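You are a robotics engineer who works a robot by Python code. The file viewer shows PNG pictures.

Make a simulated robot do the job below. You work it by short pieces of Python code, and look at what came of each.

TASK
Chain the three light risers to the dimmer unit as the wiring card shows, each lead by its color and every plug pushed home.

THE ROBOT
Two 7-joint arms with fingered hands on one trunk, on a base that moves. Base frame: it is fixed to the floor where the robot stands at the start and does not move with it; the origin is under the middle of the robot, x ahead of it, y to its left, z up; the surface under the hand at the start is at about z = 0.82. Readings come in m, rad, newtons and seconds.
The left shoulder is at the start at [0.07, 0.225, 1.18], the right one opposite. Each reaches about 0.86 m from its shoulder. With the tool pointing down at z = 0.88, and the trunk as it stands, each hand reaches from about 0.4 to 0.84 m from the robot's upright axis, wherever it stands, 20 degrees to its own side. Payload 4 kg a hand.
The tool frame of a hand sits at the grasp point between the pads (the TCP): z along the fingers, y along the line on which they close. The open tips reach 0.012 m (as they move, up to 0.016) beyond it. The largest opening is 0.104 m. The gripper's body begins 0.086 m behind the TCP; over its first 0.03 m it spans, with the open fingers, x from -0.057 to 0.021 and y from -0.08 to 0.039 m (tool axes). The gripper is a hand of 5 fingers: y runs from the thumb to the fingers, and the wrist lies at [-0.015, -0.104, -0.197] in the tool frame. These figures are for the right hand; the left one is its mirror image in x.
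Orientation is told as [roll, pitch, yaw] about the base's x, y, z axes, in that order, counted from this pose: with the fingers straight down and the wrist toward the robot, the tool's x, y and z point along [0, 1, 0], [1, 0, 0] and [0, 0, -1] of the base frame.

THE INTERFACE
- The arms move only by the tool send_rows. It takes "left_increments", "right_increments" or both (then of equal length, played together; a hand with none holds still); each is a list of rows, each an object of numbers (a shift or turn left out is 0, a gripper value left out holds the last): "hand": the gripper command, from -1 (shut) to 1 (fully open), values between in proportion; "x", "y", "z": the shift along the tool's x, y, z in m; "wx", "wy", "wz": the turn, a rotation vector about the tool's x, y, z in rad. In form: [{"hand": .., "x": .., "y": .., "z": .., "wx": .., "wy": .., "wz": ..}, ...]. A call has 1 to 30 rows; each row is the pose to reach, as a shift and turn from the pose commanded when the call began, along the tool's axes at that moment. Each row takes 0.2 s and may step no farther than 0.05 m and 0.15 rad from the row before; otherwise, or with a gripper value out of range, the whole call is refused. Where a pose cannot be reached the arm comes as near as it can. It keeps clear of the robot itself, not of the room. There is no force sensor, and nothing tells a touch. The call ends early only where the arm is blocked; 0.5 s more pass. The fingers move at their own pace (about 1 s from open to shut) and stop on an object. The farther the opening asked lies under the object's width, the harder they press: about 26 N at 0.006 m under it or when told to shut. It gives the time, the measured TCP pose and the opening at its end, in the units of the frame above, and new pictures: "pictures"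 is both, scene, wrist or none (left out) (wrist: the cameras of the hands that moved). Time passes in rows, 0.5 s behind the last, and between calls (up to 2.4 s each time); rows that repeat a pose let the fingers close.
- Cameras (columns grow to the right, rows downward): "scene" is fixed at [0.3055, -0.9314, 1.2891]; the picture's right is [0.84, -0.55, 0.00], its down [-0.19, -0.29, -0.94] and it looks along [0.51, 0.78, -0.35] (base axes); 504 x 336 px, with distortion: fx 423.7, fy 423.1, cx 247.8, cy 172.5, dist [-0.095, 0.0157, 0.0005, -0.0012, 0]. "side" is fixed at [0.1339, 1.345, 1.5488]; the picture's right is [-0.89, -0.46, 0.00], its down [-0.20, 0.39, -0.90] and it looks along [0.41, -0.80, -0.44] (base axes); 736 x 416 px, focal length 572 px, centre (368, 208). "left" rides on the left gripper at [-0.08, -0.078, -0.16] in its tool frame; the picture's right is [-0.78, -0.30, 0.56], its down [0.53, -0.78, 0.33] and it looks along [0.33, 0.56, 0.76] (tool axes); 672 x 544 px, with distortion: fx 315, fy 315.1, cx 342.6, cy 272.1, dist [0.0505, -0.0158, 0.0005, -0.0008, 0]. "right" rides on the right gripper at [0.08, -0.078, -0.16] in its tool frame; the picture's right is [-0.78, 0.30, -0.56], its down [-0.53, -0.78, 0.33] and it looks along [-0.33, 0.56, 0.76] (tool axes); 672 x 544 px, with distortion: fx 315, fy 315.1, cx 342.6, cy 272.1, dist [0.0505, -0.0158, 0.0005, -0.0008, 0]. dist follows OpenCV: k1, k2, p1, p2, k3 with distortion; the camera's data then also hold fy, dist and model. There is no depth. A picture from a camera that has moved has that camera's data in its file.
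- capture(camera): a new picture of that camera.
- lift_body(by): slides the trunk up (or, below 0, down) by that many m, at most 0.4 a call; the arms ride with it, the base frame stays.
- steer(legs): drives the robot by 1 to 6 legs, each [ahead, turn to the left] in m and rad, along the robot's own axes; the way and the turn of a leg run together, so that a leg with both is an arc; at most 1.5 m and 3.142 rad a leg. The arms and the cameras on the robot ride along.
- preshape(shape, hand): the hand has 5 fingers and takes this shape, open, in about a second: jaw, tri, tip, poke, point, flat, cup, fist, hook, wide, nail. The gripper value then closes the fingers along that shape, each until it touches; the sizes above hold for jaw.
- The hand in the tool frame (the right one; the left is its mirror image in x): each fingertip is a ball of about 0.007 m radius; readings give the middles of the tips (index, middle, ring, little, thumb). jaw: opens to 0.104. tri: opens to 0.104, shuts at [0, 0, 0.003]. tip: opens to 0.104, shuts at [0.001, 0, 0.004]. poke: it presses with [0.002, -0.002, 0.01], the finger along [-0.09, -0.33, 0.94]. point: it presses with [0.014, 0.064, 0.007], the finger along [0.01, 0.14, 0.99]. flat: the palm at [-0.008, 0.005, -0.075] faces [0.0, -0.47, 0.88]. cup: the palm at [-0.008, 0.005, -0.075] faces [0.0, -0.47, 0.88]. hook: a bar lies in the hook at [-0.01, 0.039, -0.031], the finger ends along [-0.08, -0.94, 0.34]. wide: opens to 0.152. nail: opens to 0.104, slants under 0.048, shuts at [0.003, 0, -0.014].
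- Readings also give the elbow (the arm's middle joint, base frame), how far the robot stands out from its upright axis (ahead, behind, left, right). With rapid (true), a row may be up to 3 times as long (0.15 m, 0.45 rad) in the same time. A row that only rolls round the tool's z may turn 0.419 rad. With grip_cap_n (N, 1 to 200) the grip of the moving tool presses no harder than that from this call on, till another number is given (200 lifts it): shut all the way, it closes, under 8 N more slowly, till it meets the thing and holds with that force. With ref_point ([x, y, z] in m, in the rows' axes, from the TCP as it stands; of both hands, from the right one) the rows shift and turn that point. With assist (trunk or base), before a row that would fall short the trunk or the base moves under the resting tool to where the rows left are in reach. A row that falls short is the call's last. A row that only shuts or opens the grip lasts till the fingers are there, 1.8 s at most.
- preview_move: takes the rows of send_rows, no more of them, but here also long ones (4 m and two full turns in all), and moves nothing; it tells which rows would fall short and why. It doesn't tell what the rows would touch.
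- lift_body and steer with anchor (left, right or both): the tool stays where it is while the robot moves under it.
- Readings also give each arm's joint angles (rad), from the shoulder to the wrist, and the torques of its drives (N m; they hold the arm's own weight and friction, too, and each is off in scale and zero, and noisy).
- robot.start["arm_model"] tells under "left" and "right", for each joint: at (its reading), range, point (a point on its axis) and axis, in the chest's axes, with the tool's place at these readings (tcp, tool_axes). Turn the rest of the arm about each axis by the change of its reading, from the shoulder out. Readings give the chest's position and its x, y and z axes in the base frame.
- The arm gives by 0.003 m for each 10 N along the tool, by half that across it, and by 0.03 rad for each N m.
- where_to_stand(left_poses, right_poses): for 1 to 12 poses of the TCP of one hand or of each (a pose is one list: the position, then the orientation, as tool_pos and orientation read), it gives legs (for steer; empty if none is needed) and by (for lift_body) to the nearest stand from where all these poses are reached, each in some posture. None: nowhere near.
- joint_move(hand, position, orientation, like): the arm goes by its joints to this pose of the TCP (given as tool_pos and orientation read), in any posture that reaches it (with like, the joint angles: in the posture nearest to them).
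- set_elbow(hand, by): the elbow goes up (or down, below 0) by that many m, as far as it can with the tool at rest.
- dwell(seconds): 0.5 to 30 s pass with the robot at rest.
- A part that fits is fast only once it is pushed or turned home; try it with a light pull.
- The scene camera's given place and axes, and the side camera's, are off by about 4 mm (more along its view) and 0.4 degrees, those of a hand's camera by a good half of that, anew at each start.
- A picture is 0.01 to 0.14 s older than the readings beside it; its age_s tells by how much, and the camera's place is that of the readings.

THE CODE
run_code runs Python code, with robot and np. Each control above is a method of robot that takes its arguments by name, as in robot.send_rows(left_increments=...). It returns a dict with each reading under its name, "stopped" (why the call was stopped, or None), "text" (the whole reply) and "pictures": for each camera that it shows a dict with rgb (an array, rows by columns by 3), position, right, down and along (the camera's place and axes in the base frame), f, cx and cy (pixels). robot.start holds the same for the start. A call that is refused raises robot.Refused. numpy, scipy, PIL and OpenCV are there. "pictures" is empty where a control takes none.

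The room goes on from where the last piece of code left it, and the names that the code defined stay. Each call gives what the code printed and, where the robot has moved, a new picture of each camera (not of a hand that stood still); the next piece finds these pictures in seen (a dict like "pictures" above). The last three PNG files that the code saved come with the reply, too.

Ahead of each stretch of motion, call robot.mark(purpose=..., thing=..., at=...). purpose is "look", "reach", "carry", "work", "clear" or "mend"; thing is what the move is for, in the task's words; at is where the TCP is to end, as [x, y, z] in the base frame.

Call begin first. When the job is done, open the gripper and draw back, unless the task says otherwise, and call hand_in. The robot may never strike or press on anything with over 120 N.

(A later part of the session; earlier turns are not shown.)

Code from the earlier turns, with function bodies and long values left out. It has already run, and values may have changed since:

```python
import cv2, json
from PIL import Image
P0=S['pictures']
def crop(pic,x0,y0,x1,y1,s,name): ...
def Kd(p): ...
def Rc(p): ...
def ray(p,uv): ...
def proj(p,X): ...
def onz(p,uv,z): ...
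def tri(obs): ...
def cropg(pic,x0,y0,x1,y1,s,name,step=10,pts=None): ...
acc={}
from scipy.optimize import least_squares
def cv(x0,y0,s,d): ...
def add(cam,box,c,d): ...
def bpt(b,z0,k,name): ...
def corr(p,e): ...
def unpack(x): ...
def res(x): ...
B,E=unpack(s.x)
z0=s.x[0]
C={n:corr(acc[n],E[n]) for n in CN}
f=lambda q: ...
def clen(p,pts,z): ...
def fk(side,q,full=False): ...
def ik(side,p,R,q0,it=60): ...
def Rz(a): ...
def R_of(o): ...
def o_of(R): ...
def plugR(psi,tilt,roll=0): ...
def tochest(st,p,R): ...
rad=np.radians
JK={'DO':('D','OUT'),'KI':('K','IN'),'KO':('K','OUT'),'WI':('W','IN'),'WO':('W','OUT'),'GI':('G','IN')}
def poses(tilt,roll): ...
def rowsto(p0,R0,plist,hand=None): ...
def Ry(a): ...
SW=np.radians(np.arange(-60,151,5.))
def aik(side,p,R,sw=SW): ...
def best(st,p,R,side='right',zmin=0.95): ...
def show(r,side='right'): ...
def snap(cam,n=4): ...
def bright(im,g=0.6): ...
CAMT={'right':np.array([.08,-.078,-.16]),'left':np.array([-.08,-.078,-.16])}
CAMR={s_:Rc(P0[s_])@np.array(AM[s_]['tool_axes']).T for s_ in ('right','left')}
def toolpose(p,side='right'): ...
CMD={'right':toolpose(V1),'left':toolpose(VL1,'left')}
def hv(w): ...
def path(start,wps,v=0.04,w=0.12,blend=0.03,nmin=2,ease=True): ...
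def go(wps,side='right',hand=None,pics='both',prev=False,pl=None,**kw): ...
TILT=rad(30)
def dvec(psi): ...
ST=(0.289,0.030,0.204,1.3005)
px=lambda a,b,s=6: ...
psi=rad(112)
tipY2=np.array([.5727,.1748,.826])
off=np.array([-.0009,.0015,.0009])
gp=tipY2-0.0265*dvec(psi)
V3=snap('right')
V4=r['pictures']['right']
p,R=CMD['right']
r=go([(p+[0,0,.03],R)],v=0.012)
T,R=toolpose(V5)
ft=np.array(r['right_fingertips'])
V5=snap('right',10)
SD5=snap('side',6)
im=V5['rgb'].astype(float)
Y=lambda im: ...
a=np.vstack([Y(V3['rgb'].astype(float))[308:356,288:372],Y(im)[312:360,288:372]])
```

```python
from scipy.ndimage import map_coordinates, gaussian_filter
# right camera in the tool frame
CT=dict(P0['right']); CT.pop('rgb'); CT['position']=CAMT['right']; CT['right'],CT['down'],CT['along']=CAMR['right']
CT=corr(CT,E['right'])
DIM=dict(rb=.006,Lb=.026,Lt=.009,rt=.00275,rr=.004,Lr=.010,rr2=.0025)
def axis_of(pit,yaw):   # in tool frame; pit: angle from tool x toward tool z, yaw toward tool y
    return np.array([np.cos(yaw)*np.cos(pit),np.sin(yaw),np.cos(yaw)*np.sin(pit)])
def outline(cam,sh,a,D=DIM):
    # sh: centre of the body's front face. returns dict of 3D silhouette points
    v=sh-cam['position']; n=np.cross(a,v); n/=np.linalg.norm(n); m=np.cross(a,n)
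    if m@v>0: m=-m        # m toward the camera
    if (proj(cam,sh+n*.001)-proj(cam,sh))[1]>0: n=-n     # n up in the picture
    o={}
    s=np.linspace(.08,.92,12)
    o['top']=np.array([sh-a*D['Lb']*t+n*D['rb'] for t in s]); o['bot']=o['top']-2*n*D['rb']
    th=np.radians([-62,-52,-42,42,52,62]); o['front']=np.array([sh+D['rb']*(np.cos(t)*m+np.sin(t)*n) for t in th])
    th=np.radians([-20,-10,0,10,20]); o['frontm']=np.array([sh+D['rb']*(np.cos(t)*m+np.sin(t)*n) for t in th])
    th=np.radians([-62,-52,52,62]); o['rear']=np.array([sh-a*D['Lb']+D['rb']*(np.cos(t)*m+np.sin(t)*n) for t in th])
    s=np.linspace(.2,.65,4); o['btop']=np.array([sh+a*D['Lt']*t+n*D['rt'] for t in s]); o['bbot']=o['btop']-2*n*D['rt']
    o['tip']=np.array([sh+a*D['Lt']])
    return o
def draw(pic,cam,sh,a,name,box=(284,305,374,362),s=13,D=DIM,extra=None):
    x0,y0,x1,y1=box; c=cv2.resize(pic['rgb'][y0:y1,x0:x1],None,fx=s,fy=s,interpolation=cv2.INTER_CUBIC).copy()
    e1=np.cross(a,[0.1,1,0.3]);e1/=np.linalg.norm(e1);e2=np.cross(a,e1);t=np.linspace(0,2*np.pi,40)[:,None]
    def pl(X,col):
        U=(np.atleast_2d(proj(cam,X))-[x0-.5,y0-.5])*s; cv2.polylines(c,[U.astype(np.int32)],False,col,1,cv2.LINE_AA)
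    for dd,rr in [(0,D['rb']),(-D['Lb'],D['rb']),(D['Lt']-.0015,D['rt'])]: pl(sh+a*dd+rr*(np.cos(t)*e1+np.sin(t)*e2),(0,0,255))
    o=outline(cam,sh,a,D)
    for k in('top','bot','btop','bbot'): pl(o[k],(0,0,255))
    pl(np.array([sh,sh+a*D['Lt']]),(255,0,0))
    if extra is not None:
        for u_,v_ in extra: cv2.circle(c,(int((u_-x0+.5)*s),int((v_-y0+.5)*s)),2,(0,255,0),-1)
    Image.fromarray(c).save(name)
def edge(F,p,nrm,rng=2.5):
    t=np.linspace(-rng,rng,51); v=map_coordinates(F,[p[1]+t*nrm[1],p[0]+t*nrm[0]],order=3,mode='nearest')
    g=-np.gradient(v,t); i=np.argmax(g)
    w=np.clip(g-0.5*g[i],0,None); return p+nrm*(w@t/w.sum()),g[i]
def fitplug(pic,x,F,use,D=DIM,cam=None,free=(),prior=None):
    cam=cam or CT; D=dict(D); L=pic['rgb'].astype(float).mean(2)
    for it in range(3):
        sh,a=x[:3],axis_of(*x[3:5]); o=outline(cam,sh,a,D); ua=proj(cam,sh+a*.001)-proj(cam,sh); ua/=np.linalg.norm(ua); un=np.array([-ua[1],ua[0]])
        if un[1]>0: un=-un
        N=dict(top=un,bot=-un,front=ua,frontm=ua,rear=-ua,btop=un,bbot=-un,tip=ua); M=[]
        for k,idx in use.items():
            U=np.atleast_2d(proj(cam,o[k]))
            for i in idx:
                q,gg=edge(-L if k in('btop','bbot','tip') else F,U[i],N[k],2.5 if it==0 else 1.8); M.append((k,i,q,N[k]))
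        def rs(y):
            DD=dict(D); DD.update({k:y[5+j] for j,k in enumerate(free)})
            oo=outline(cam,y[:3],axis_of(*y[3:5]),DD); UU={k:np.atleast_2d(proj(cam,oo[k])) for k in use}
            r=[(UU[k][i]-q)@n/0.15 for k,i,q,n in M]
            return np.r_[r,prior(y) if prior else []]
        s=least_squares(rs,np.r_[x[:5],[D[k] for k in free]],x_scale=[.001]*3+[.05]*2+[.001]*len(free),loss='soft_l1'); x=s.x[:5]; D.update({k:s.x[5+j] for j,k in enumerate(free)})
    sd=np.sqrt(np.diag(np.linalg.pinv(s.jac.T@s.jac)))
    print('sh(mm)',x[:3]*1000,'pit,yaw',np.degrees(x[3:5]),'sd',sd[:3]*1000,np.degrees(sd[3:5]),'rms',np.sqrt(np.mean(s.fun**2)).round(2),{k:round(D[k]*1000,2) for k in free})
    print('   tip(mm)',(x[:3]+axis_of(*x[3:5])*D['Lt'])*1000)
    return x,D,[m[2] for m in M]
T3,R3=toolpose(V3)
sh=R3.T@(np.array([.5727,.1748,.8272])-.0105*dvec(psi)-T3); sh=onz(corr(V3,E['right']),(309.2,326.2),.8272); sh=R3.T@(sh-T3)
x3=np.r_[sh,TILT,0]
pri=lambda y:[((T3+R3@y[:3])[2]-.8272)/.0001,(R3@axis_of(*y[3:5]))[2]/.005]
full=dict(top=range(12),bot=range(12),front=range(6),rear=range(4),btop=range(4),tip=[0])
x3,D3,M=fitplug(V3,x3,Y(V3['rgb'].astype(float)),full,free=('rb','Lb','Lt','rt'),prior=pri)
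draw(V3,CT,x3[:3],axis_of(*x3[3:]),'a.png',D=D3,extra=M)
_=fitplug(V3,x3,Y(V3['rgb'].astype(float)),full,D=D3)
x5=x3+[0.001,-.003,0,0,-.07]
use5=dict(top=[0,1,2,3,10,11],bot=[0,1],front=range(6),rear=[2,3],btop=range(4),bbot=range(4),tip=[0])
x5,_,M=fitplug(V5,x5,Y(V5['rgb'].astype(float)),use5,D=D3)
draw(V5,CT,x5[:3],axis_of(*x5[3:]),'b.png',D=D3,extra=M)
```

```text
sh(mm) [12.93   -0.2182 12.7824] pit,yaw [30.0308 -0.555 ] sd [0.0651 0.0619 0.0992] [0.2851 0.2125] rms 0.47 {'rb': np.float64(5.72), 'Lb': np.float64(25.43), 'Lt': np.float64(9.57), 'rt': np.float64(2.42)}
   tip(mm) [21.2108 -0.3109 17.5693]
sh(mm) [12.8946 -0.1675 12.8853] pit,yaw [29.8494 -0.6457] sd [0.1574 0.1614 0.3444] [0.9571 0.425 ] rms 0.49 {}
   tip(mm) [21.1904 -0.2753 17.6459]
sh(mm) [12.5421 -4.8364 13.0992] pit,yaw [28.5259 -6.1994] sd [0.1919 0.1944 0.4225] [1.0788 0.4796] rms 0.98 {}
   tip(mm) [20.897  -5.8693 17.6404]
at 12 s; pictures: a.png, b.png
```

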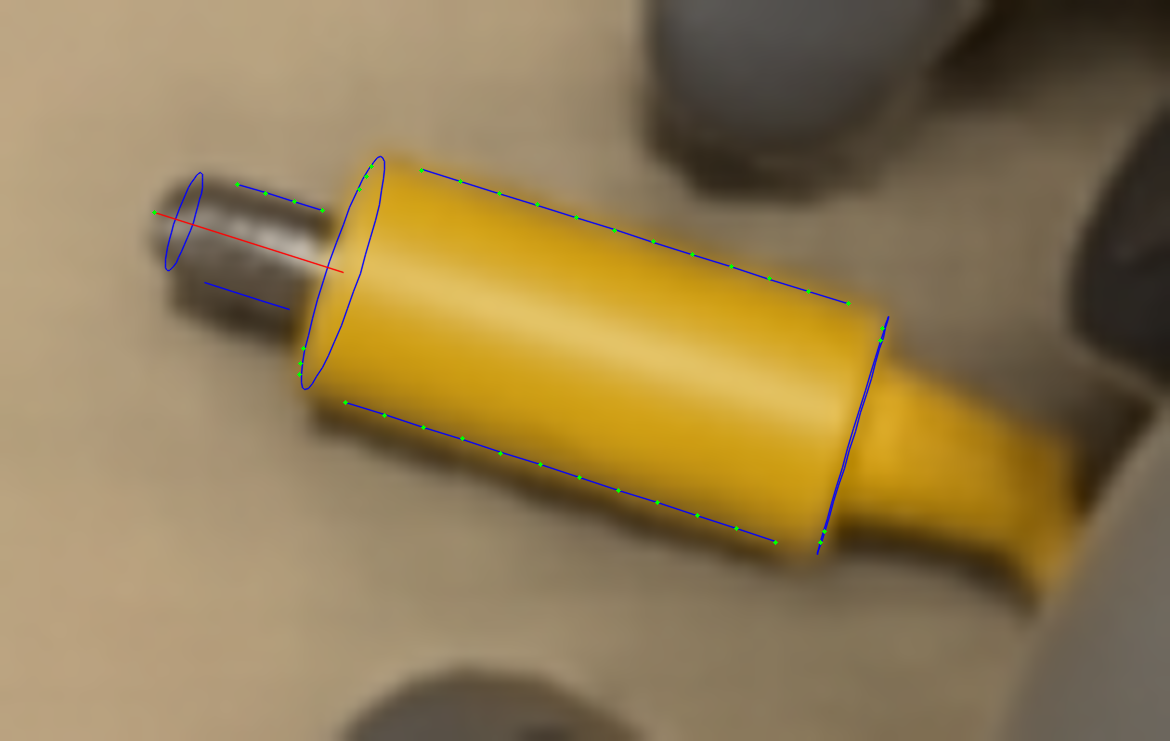

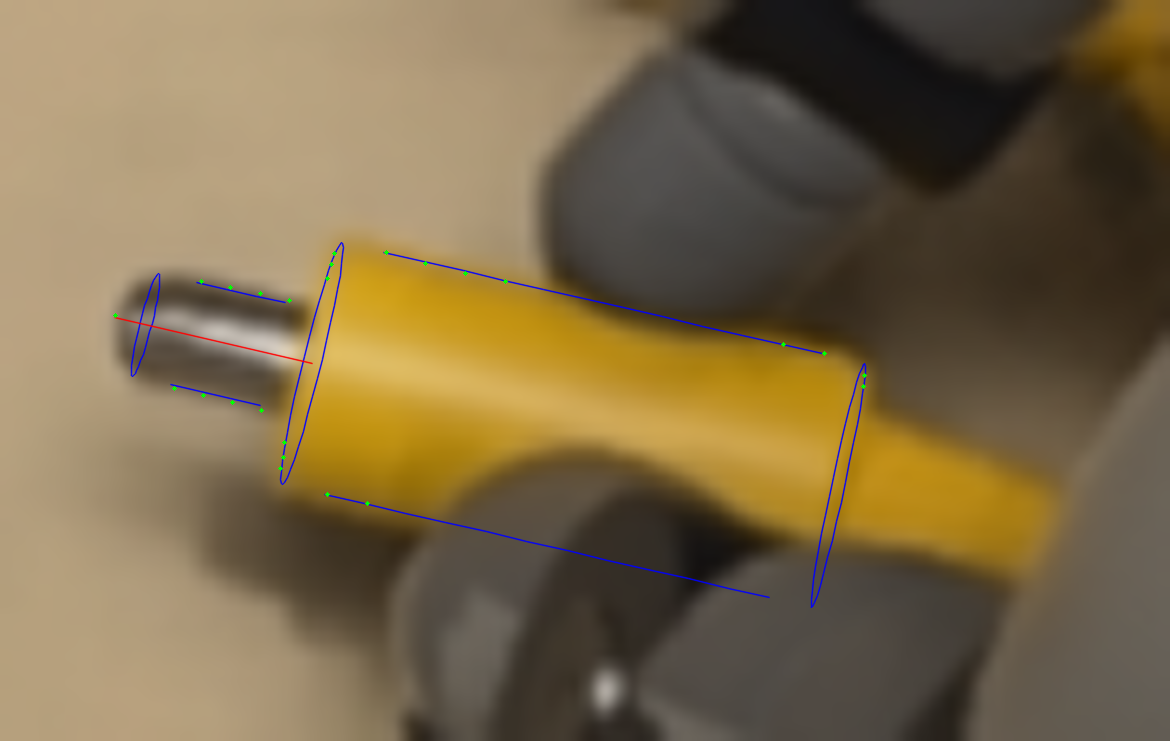

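```python
def shift(A,Bb,box):
    x0,y0,x1,y1=box; a=A['rgb'][y0:y1,x0:x1].astype(np.float32).mean(2); b=Bb['rgb'][y0:y1,x0:x1].astype(np.float32).mean(2)
    W=np.eye(2,3,dtype=np.float32); _,W=cv2.findTransformECC(a,b,W,cv2.MOTION_TRANSLATION,(3,100,1e-6),None,3); return W[:,2]
for box,uv in [((340,30,440,120),(375,108)),((40,120,130,190),(118,160)),((595,130,660,260),(612,245))]:
    X=onz(V3,uv,.8215); print(shift(V3,V4,box),proj(V4,X)-uv)
T5,R5=toolpose(V5)
a5=axis_of(*x5[3:])
def ppts(T,R,x): a=axis_of(*x[3:]); return np.array([T+R@(x[:3]+a*t) for t in (.0095,0,-.0255,-.0355)])
cropg(acc['side'],415,222,440,250,24,'a.png',pts=proj(C['side'],ppts(T3,R3,x3)))
cropg(SD5,415,216,440,244,24,'b.png',pts=proj(C['side'],ppts(T5,R5,x5)))
def handfor(x,tip,psi,roll=0,pitch=0):
    a=axis_of(*x[3:5]); y=np.array([0,1.,0]); y-=a*(y@a); y/=np.linalg.norm(y); A=np.array([a,y,np.cross(a,y)]).T
    R=plugR(psi,pitch,roll)@A.T
    return np.array(tip)-R@(x[:3]+a*D3['Lt']),R
J={n:bpt(B[b],z0,k,b) for n,(b,k) in JK.items()}; PS={n:B[b][2] for n,(b,k) in JK.items()}
d=dvec(PS['GI'])
pre=handfor(x5,J['GI']-0.045*d+[0,0.01,.02],PS['GI'],rad(5))
p,R=CMD['right']
wps=[(p+[0.02,-0.06,.07],R),(np.array([0.66,-0.28,0.94]),plugR(rad(45),TILT)),pre]
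pl=go(wps,prev=True,blend=.06)
for p_,R_ in pl[::3]+[pl[-1]]:
    q,m,El,W=aik('right',*tochest(ST,p_,R_)); ok=np.degrees(SW[m>0.1]); print(p_,W,ok.min(),ok.max(),El[np.argmin(abs(SW-rad(30)))])
```

```text
[-0.5876  2.1436] [-0.1837  0.7124]
[-0.3243  2.2828] [0.2126 0.3616]
[-0.4606  1.411 ] [-0.2462 -0.1525]
20 rows
right hand would fall short: row 7, 8, 9, 10, 11, 12, 13 (row 7: joint 4 at its end (1 is at the shoulder); short by 0.017 m and 0.052 rad; another posture of the arm reaches the last pose; with assist the robot looks for a place from which the rows are in reach)
right fingertips at the last pose, as now bent (base frame): [[0.663, -0.516, 0.88], [0.624, -0.51, 0.932], [0.606, -0.51, 0.931], [0.593, -0.511, 0.93], [0.66, -0.496, 0.884]]
[0.5863 0.1404 0.8693] [ 0.2307 -0.0807 -0.2678] -40.0 110.0 [ 0.1136 -0.3671 -0.2952]
[0.607  0.0624 0.9268] [ 0.2253 -0.1543 -0.2103] -29.999999999999996 110.0 [ 0.0437 -0.396  -0.2816]
Traceback (most recent call last):
  File "code19", line 23, in <module>
    q,m,El,W=aik('right',*tochest(ST,p_,R_)); ok=np.degrees(SW[m>0.1]); print(p_,W,ok.min(),ok.max(),El[np.argmin(abs(SW-rad(30)))])
                                                                                   ~~~~~~^^
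ValueError: zero-size array to reduction operation minimum which has no identity
at 12 s; pictures: scene, side, a.png, b.png
```

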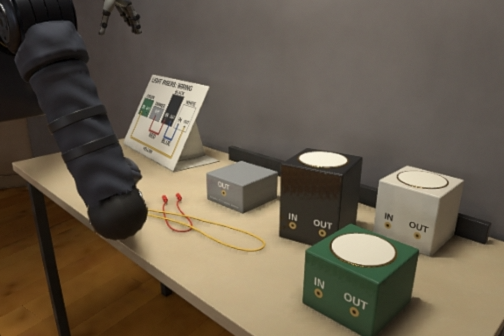

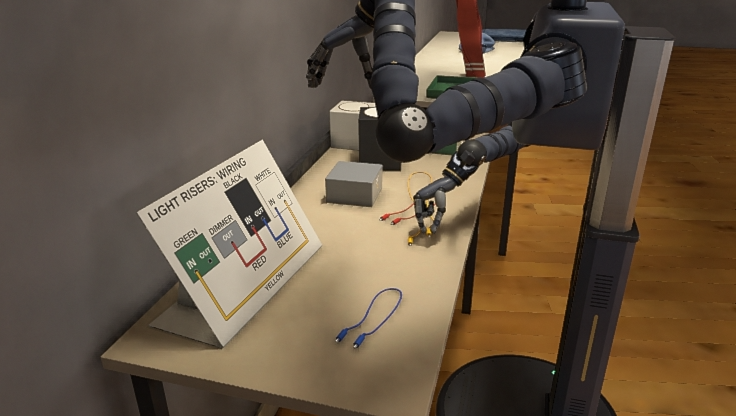

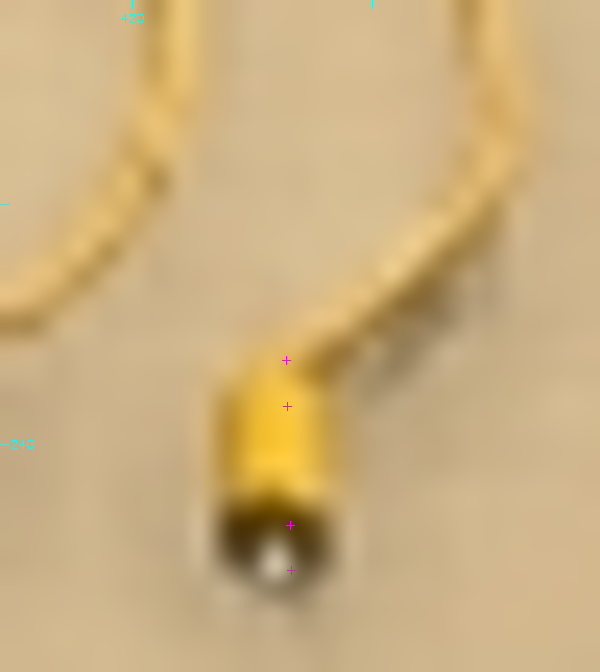

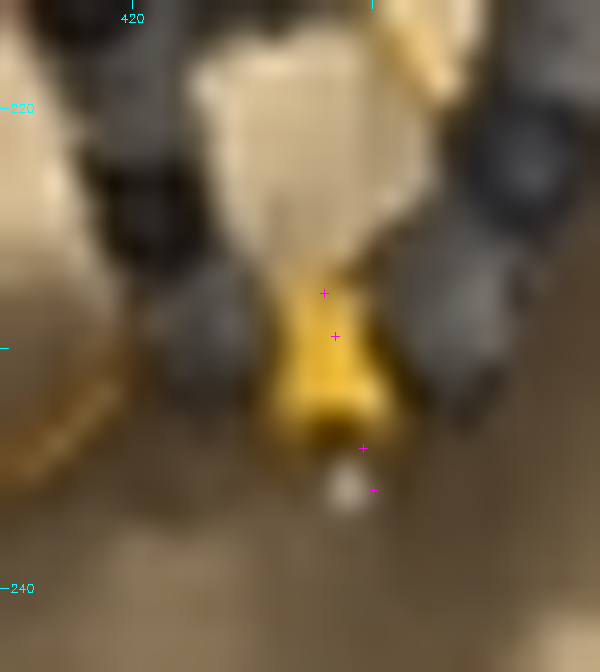

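```python
pre=handfor(x5,J['GI']-0.035*d+[0,0.005,.012],PS['GI'],rad(5))
p,R=CMD['right']
wps=[(p+[0.05,-0.08,.04],plugR(rad(105),TILT)),(np.array([0.715,-0.16,0.90]),plugR(rad(70),TILT)),(np.array([0.68,-0.38,0.89]),plugR(rad(35),TILT)),pre]
def chk(pl,sw=30,side='right'):
    for p_,R_ in pl[::3]+[pl[-1]]:
        q,m,El,W=aik(side,*tochest(ST,p_,R_)); ok=np.degrees(SW[m>0.08]); i=np.argmin(abs(SW-rad(sw)))
        print(p_.round(3),'W',(Rz(ST[2])@W+[ST[0],ST[1],ST[3]]).round(2),(round(ok.min()),round(ok.max())) if len(ok) else None,'El',(Rz(ST[2])@El[i]+[ST[0],ST[1],ST[3]]).round(2),q[i].round(2))
pl=go(wps,prev=True,blend=.06); chk(pl)
```

```text
21 rows
every row is in reach
right fingertips at the last pose, as now bent (base frame): [[0.673, -0.519, 0.873], [0.634, -0.514, 0.924], [0.616, -0.513, 0.923], [0.603, -0.514, 0.922], [0.67, -0.499, 0.876]]
[0.59  0.139 0.865] W [ 0.53 -0.    1.03] (-40, 110) El [ 0.47 -0.31  1.01] [ 0.11  0.5  -1.11  2.12 -0.06 -0.98  1.3 ]
[0.638 0.052 0.896] W [ 0.56 -0.08  1.06] (-30, 115) El [ 0.4  -0.34  1.01] [-0.18  0.55 -0.65  2.28  0.11 -0.99  1.05]
[ 0.678 -0.057  0.9  ] W [ 0.57 -0.16  1.06] (-15, 120) El [ 0.31 -0.33  1.02] [-0.49  0.41 -0.15  2.34  0.22 -0.96  0.87]
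[ 0.708 -0.168  0.899] W [ 0.57 -0.23  1.06] (-5, 125) El [ 0.27 -0.28  1.02] [-0.56  0.21  0.25  2.31  0.35 -0.97  0.7 ]
[ 0.695 -0.283  0.894] W [ 0.54 -0.3   1.06] (5, 105) El [ 0.25 -0.22  1.01] [-0.57  0.01  0.59  2.27  0.43 -0.98  0.61]
[ 0.679 -0.393  0.888] W [ 0.53 -0.36  1.05] (-60, 90) El [ 0.26 -0.21  1.  ] [-0.49 -0.02  0.83  2.17  0.41 -1.    0.7 ]
[ 0.672 -0.481  0.879] W [ 0.55 -0.41  1.05] (-60, 90) El [ 0.29 -0.24  1.  ] [-0.42  0.09  0.92  2.03  0.24 -1.09  1.01]
[ 0.669 -0.511  0.876] W [ 0.56 -0.43  1.05] (-60, 90) El [ 0.3  -0.26  1.  ] [-0.4   0.14  0.93  1.97  0.19 -1.13  1.12]
at 12 s; pictures: scene, side
```

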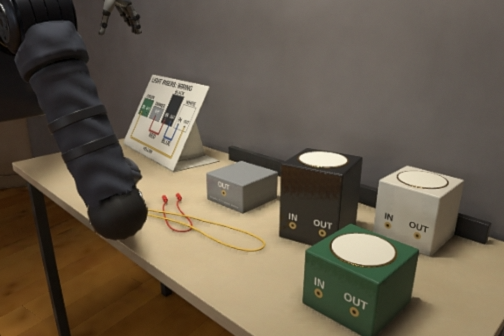

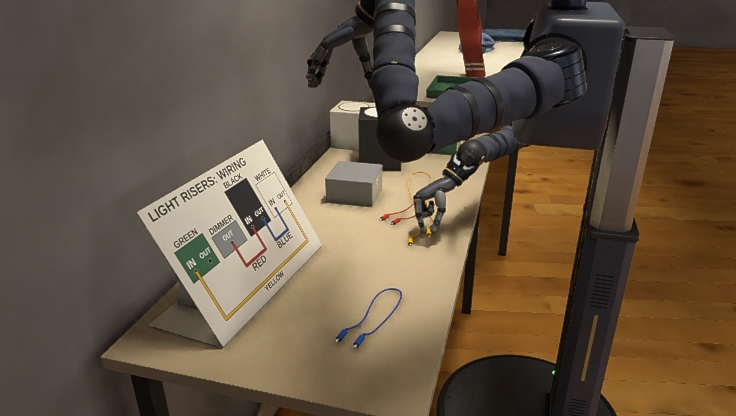

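```python
r=go(None,pl=pl)
V6=snap('right',8); SC6=snap('scene',4)
T,R=toolpose(V6)
V6c=corr(V6,E['right'])
print(proj(V6c,J['GI']))
cropg(bright(V6['rgb'],.8),200,250,380,400,6,'a.png',pts=proj(V6c,J['GI']))
cropg(bright(SC6['rgb'],.8),240,230,370,336,8,'b.png',pts=proj(C['scene'],np.vstack([ppts(T,R,x5),J['GI']])))
```

```text
t 17.2 stopped None | pos [0.6673, -0.5097, 0.8765] ori [0.49, 0.089, -1.479] w 0.0
  q [-0.89, 0.606, 0.627, 1.976, 0.223, -0.972, 1.899] tau [-2.78, 4.82, 3.69, 3.52, -0.48, 0.26, 0.0] elbow [0.2546, -0.4094, 1.1218]
  tips [[0.0019, 0.004, 0.0033], [-0.0086, -0.0027, -0.0579], [-0.0246, -0.0057, -0.0649], [-0.0375, -0.0061, -0.0701], [-0.0002, -0.0052, 0.003]] chest [0.2886, 0.0305, 1.3026]
  cam-TCP [ 0.6683 -0.5096  0.876 ] minus cmd (mm) [-0.8612  1.0902 -0.401 ] rot(mrad) [ 0.634  -0.6109  3.6292]
[244.0862 313.7468]
at 17 s; pictures: scene, right, side, a.png, b.png
```

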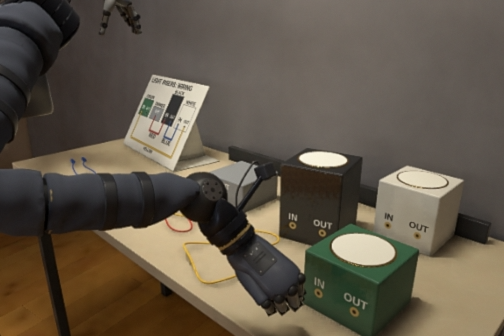

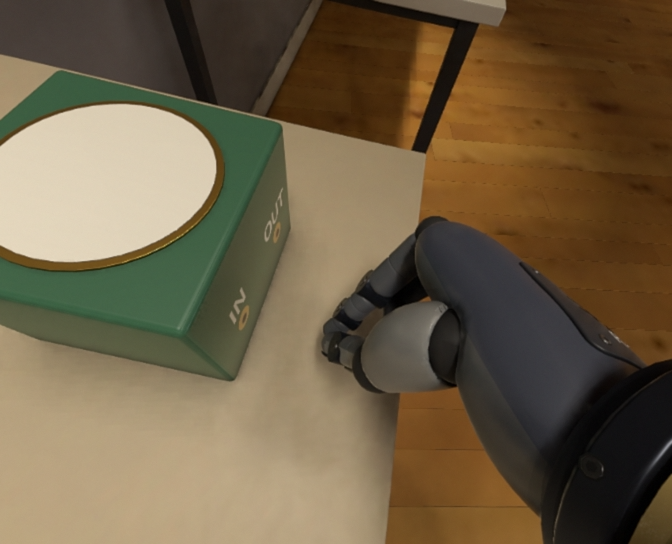

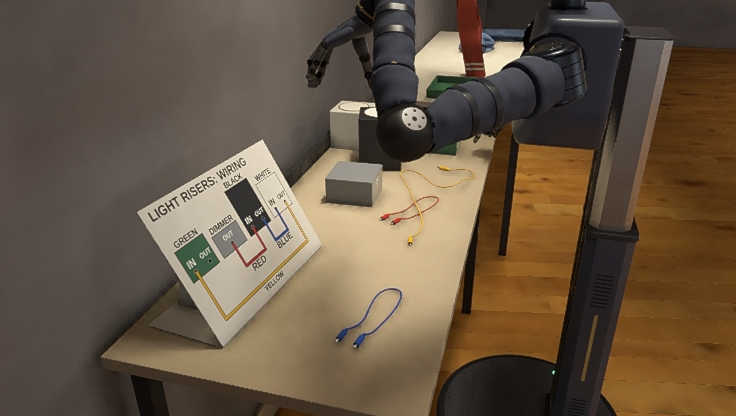

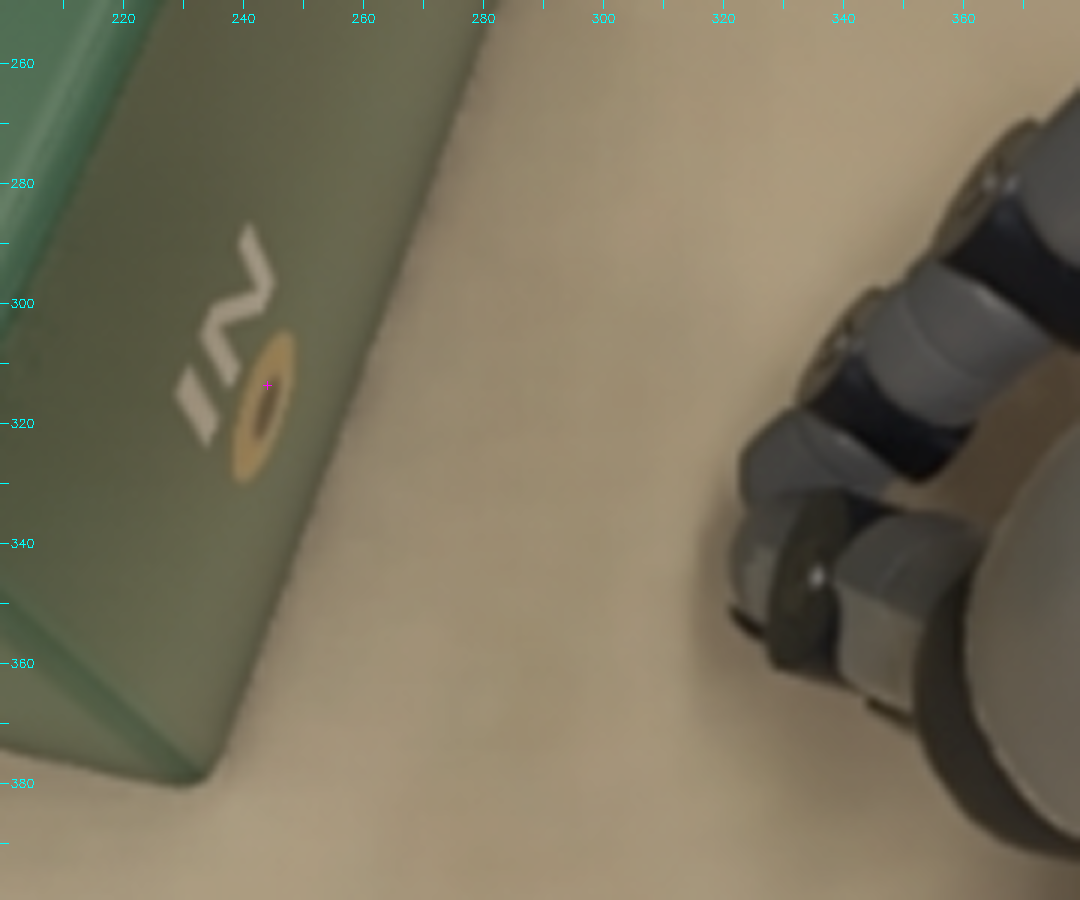

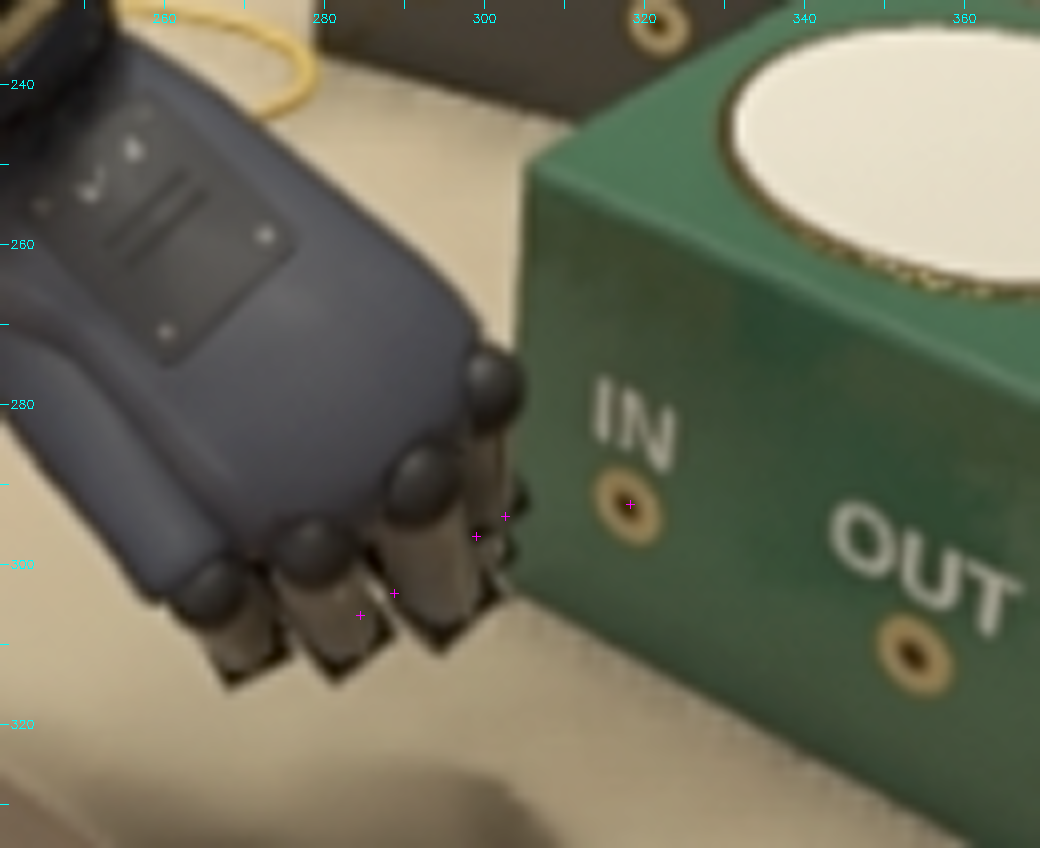

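```python
SD6=snap('side',4)
cropg(SD6['rgb'],385,150,495,255,10,'a.png')
cropg(SC6['rgb'],150,190,300,300,8,'b.png')
cropg(bright(SC6['rgb']),220,140,300,220,10,'c.png',pts=proj(C['scene'],V6['position']))
```

```text
at 17 s; pictures: a.png, b.png, c.png
```

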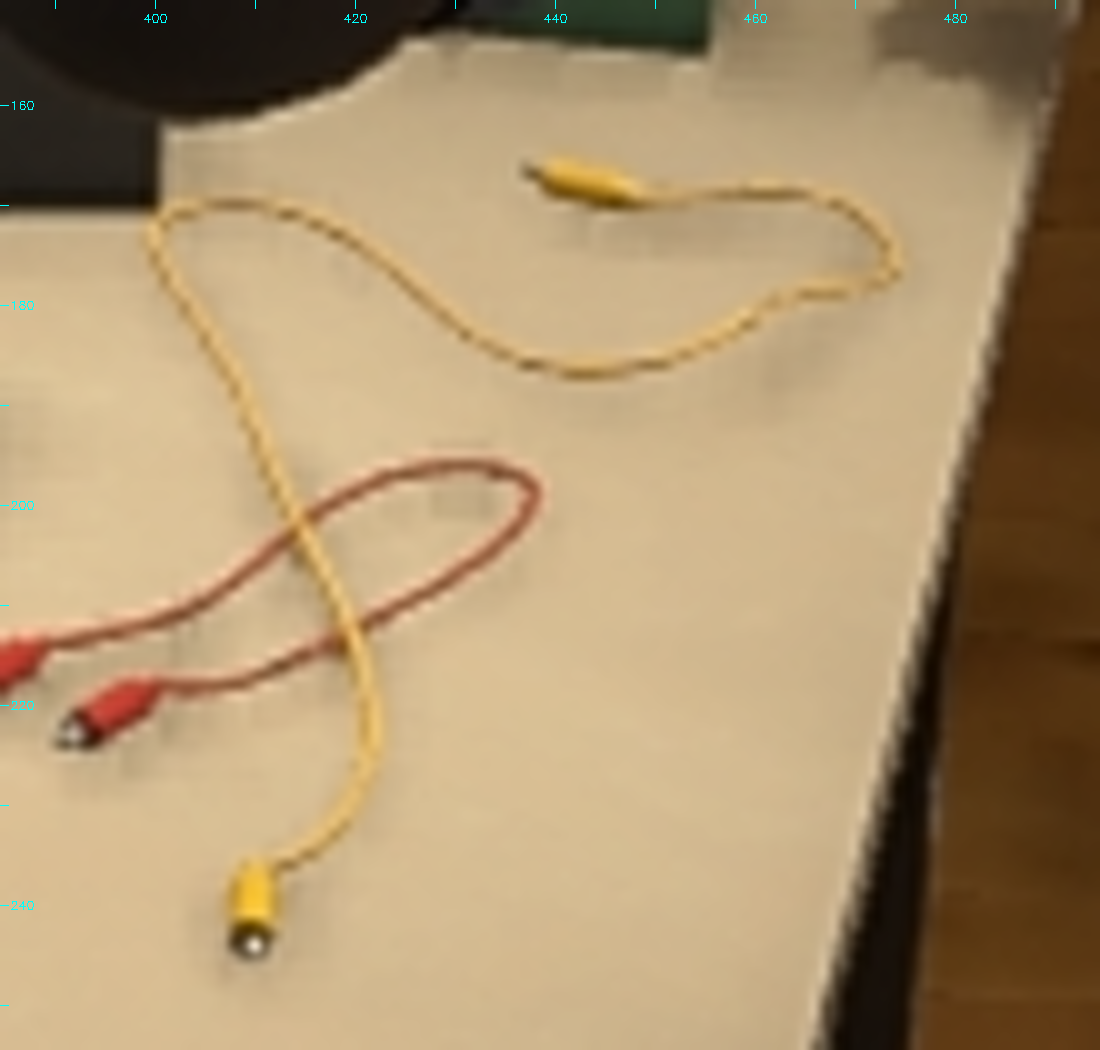

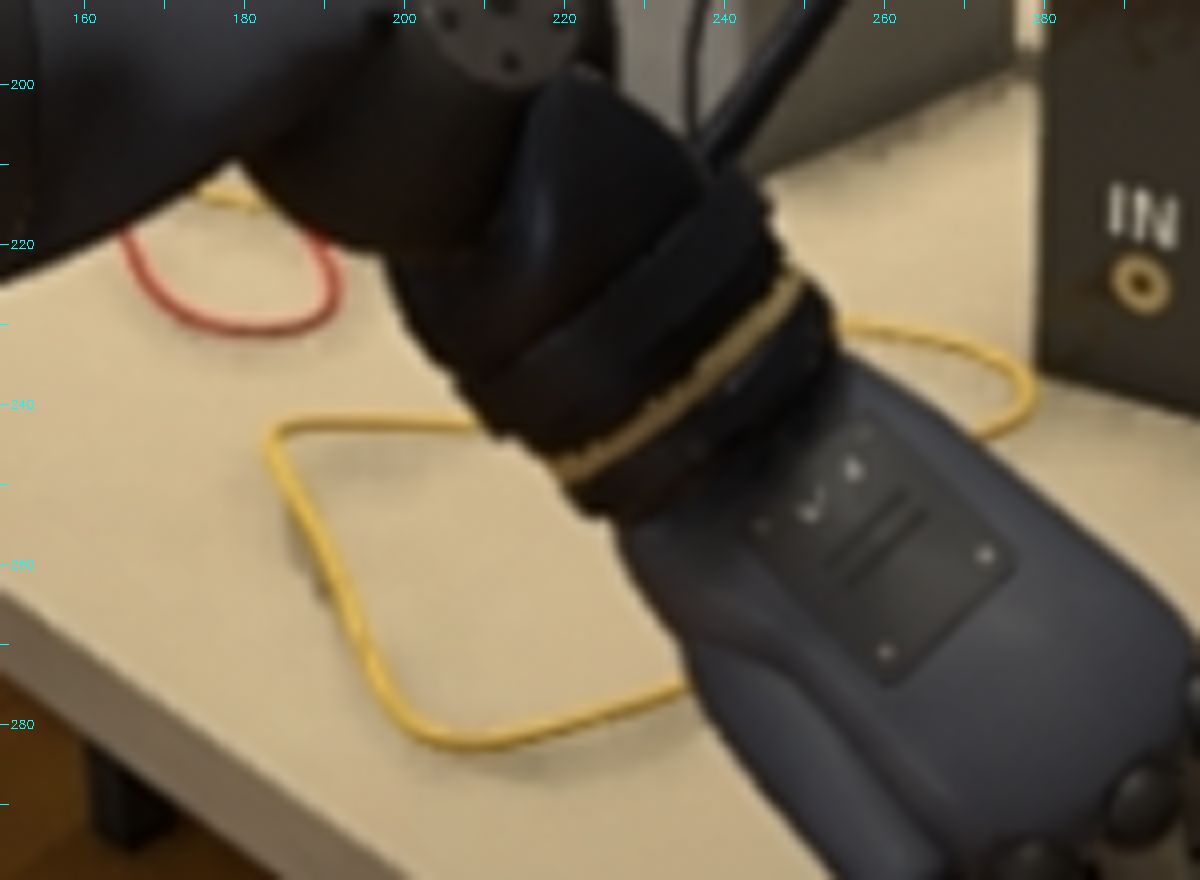

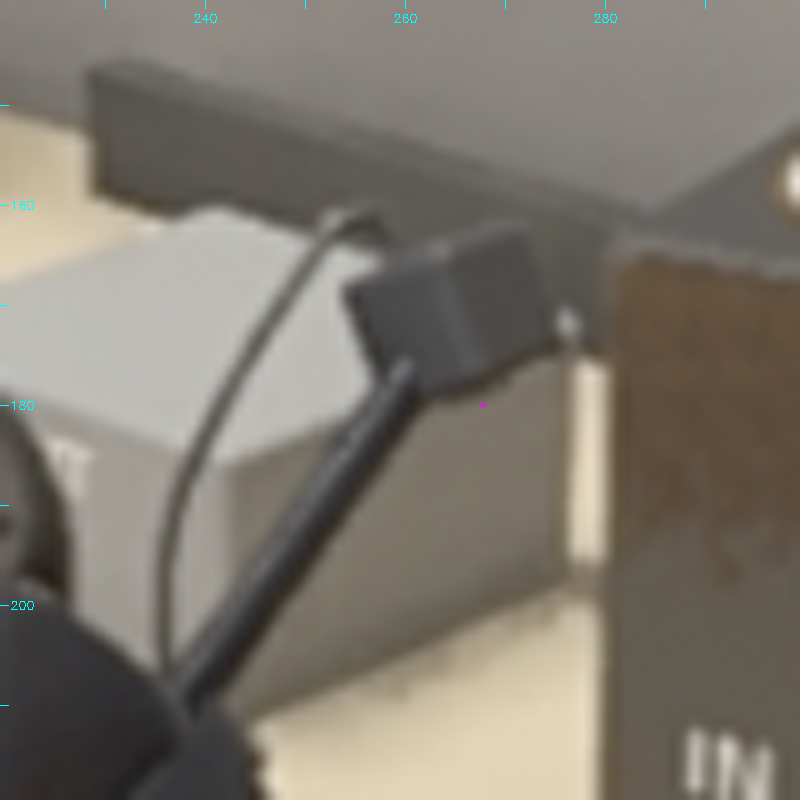

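```python
t_=onz(C['side'],(385+524/10-.5,150+170/10-.5),.8272); e_=onz(C['side'],(385+615/10-.5,150+191/10-.5),.8272)
psi=np.arctan2(*(t_-e_)[1::-1]); print(t_,e_,np.linalg.norm(t_-e_),np.degrees(psi))
g=t_-0.026*dvec(psi)
robot.mark(purpose='mend',thing='yellow lead plug',at=[float(a) for a in g])
r=robot.preshape(shape='nail',hand='right'); show(r)
TILT=rad(20)
hov=(g+[0,0,.045],plugR(psi,TILT))
p,R=CMD['right']
pl=path(CMD['right'],[(np.array([.66,-.42,.895]),plugR(psi/2+.1,rad(25))),hov],v=.035,blend=.04)
go(None,pl=pl,prev=True); chk(pl,60)
```

```text
[ 0.7376 -0.3265  0.8272] [ 0.7043 -0.3228  0.8272] 0.03352495757937649 -6.2289270775427
t 18.1 stopped None | pos [0.6678, -0.51, 0.8761] ori [0.49, 0.089, -1.479] w 0.0955
  q [-0.888, 0.606, 0.625, 1.974, 0.222, -0.972, 1.901] tau [-2.75, 5.39, 3.93, 3.18, -0.41, 0.32, -0.06] elbow [0.2535, -0.4097, 1.1244]
  tips [[0.0001, 0.0531, 0.004], [-0.0089, -0.0035, -0.0477], [-0.0248, -0.0071, -0.0571], [-0.0362, -0.0081, -0.064], [0.0004, -0.0569, 0.0022]] chest [0.2888, 0.0304, 1.3026]
8 rows
every row is in reach
right fingertips at the last pose, as now bent (base frame): [[0.706, -0.379, 0.87], [0.687, -0.317, 0.914], [0.669, -0.312, 0.917], [0.657, -0.309, 0.92], [0.718, -0.266, 0.871]]
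[ 0.668 -0.5    0.879] W [ 0.56 -0.42  1.05] (-60, 90) El [ 0.25 -0.36  1.07] [-0.72  0.42  0.69  2.01  0.18 -1.06  1.66]
[ 0.668 -0.413  0.891] W [ 0.57 -0.31  1.06] (-5, 110) El [ 0.26 -0.37  1.07] [-0.73  0.5   0.38  2.23 -0.11 -1.38  1.99]
[ 0.707 -0.333  0.874] W [ 0.63 -0.22  1.05] (-15, 125) El [ 0.39 -0.41  1.07] [-0.34  0.78 -0.16  2.15 -0.05 -1.81  2.4 ]
[ 0.712 -0.324  0.872] W [ 0.64 -0.21  1.05] (-15, 125) El [ 0.41 -0.41  1.07] [-0.27  0.79 -0.24  2.13 -0.03 -1.85  2.45]
at 18 s; pictures: scene, right, side
```

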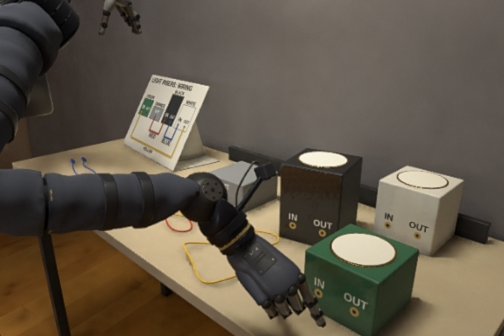

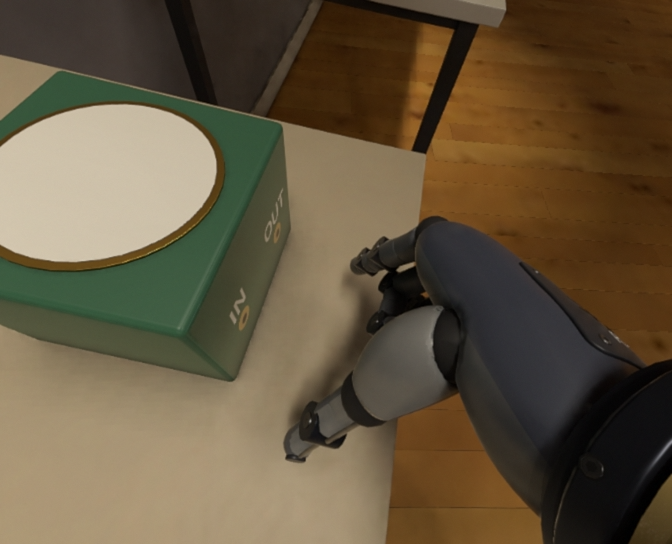

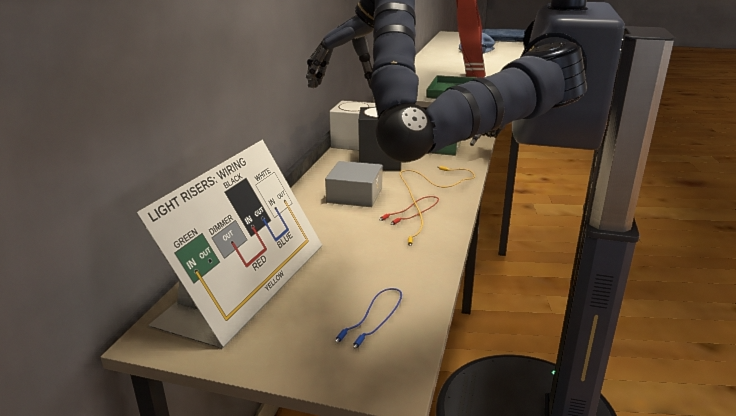

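```python
r=go(None,pl=pl,hand=hv(0.024))
V7=snap('right',6); SC7=snap('scene',4); SD7=snap('side',3)
T,R=toolpose(V7); ft=np.array(r['right_fingertips'])
cropg(bright(V7['rgb'],.7),280,270,420,410,7,'a.png',pts=proj(CT,ft))
u=proj(C['scene'],T).astype(int)
cropg(bright(SC7['rgb'],.6),u[0]-50,u[1]-55,u[0]+45,u[1]+40,10,'b.png',pts=proj(C['scene'],T+ft@R.T))
```

```text
t 20.4 stopped None | pos [0.7116, -0.3244, 0.8729] ori [0.347, 0.0, -1.675] w 0.0243
  q [-0.319, 0.419, 0.033, 2.129, -0.321, -1.778, 2.035] tau [1.82, 4.19, 1.86, 4.33, -0.58, 0.16, -0.01] elbow [0.3542, -0.3225, 1.0077]
  tips [[0.0031, 0.0179, -0.0146], [-0.0088, -0.0035, -0.047], [-0.0253, -0.0065, -0.0551], [-0.0357, -0.0081, -0.0616], [0.0018, -0.0204, -0.0149]] chest [0.2887, 0.0307, 1.3024]
  cam-TCP [ 0.7123 -0.3237  0.8723] minus cmd (mm) [ 0.4934 -0.0527  0.0832] rot(mrad) [1.1027 2.7163 2.0669]
at 20 s; pictures: scene, right, side, a.png, b.png
```

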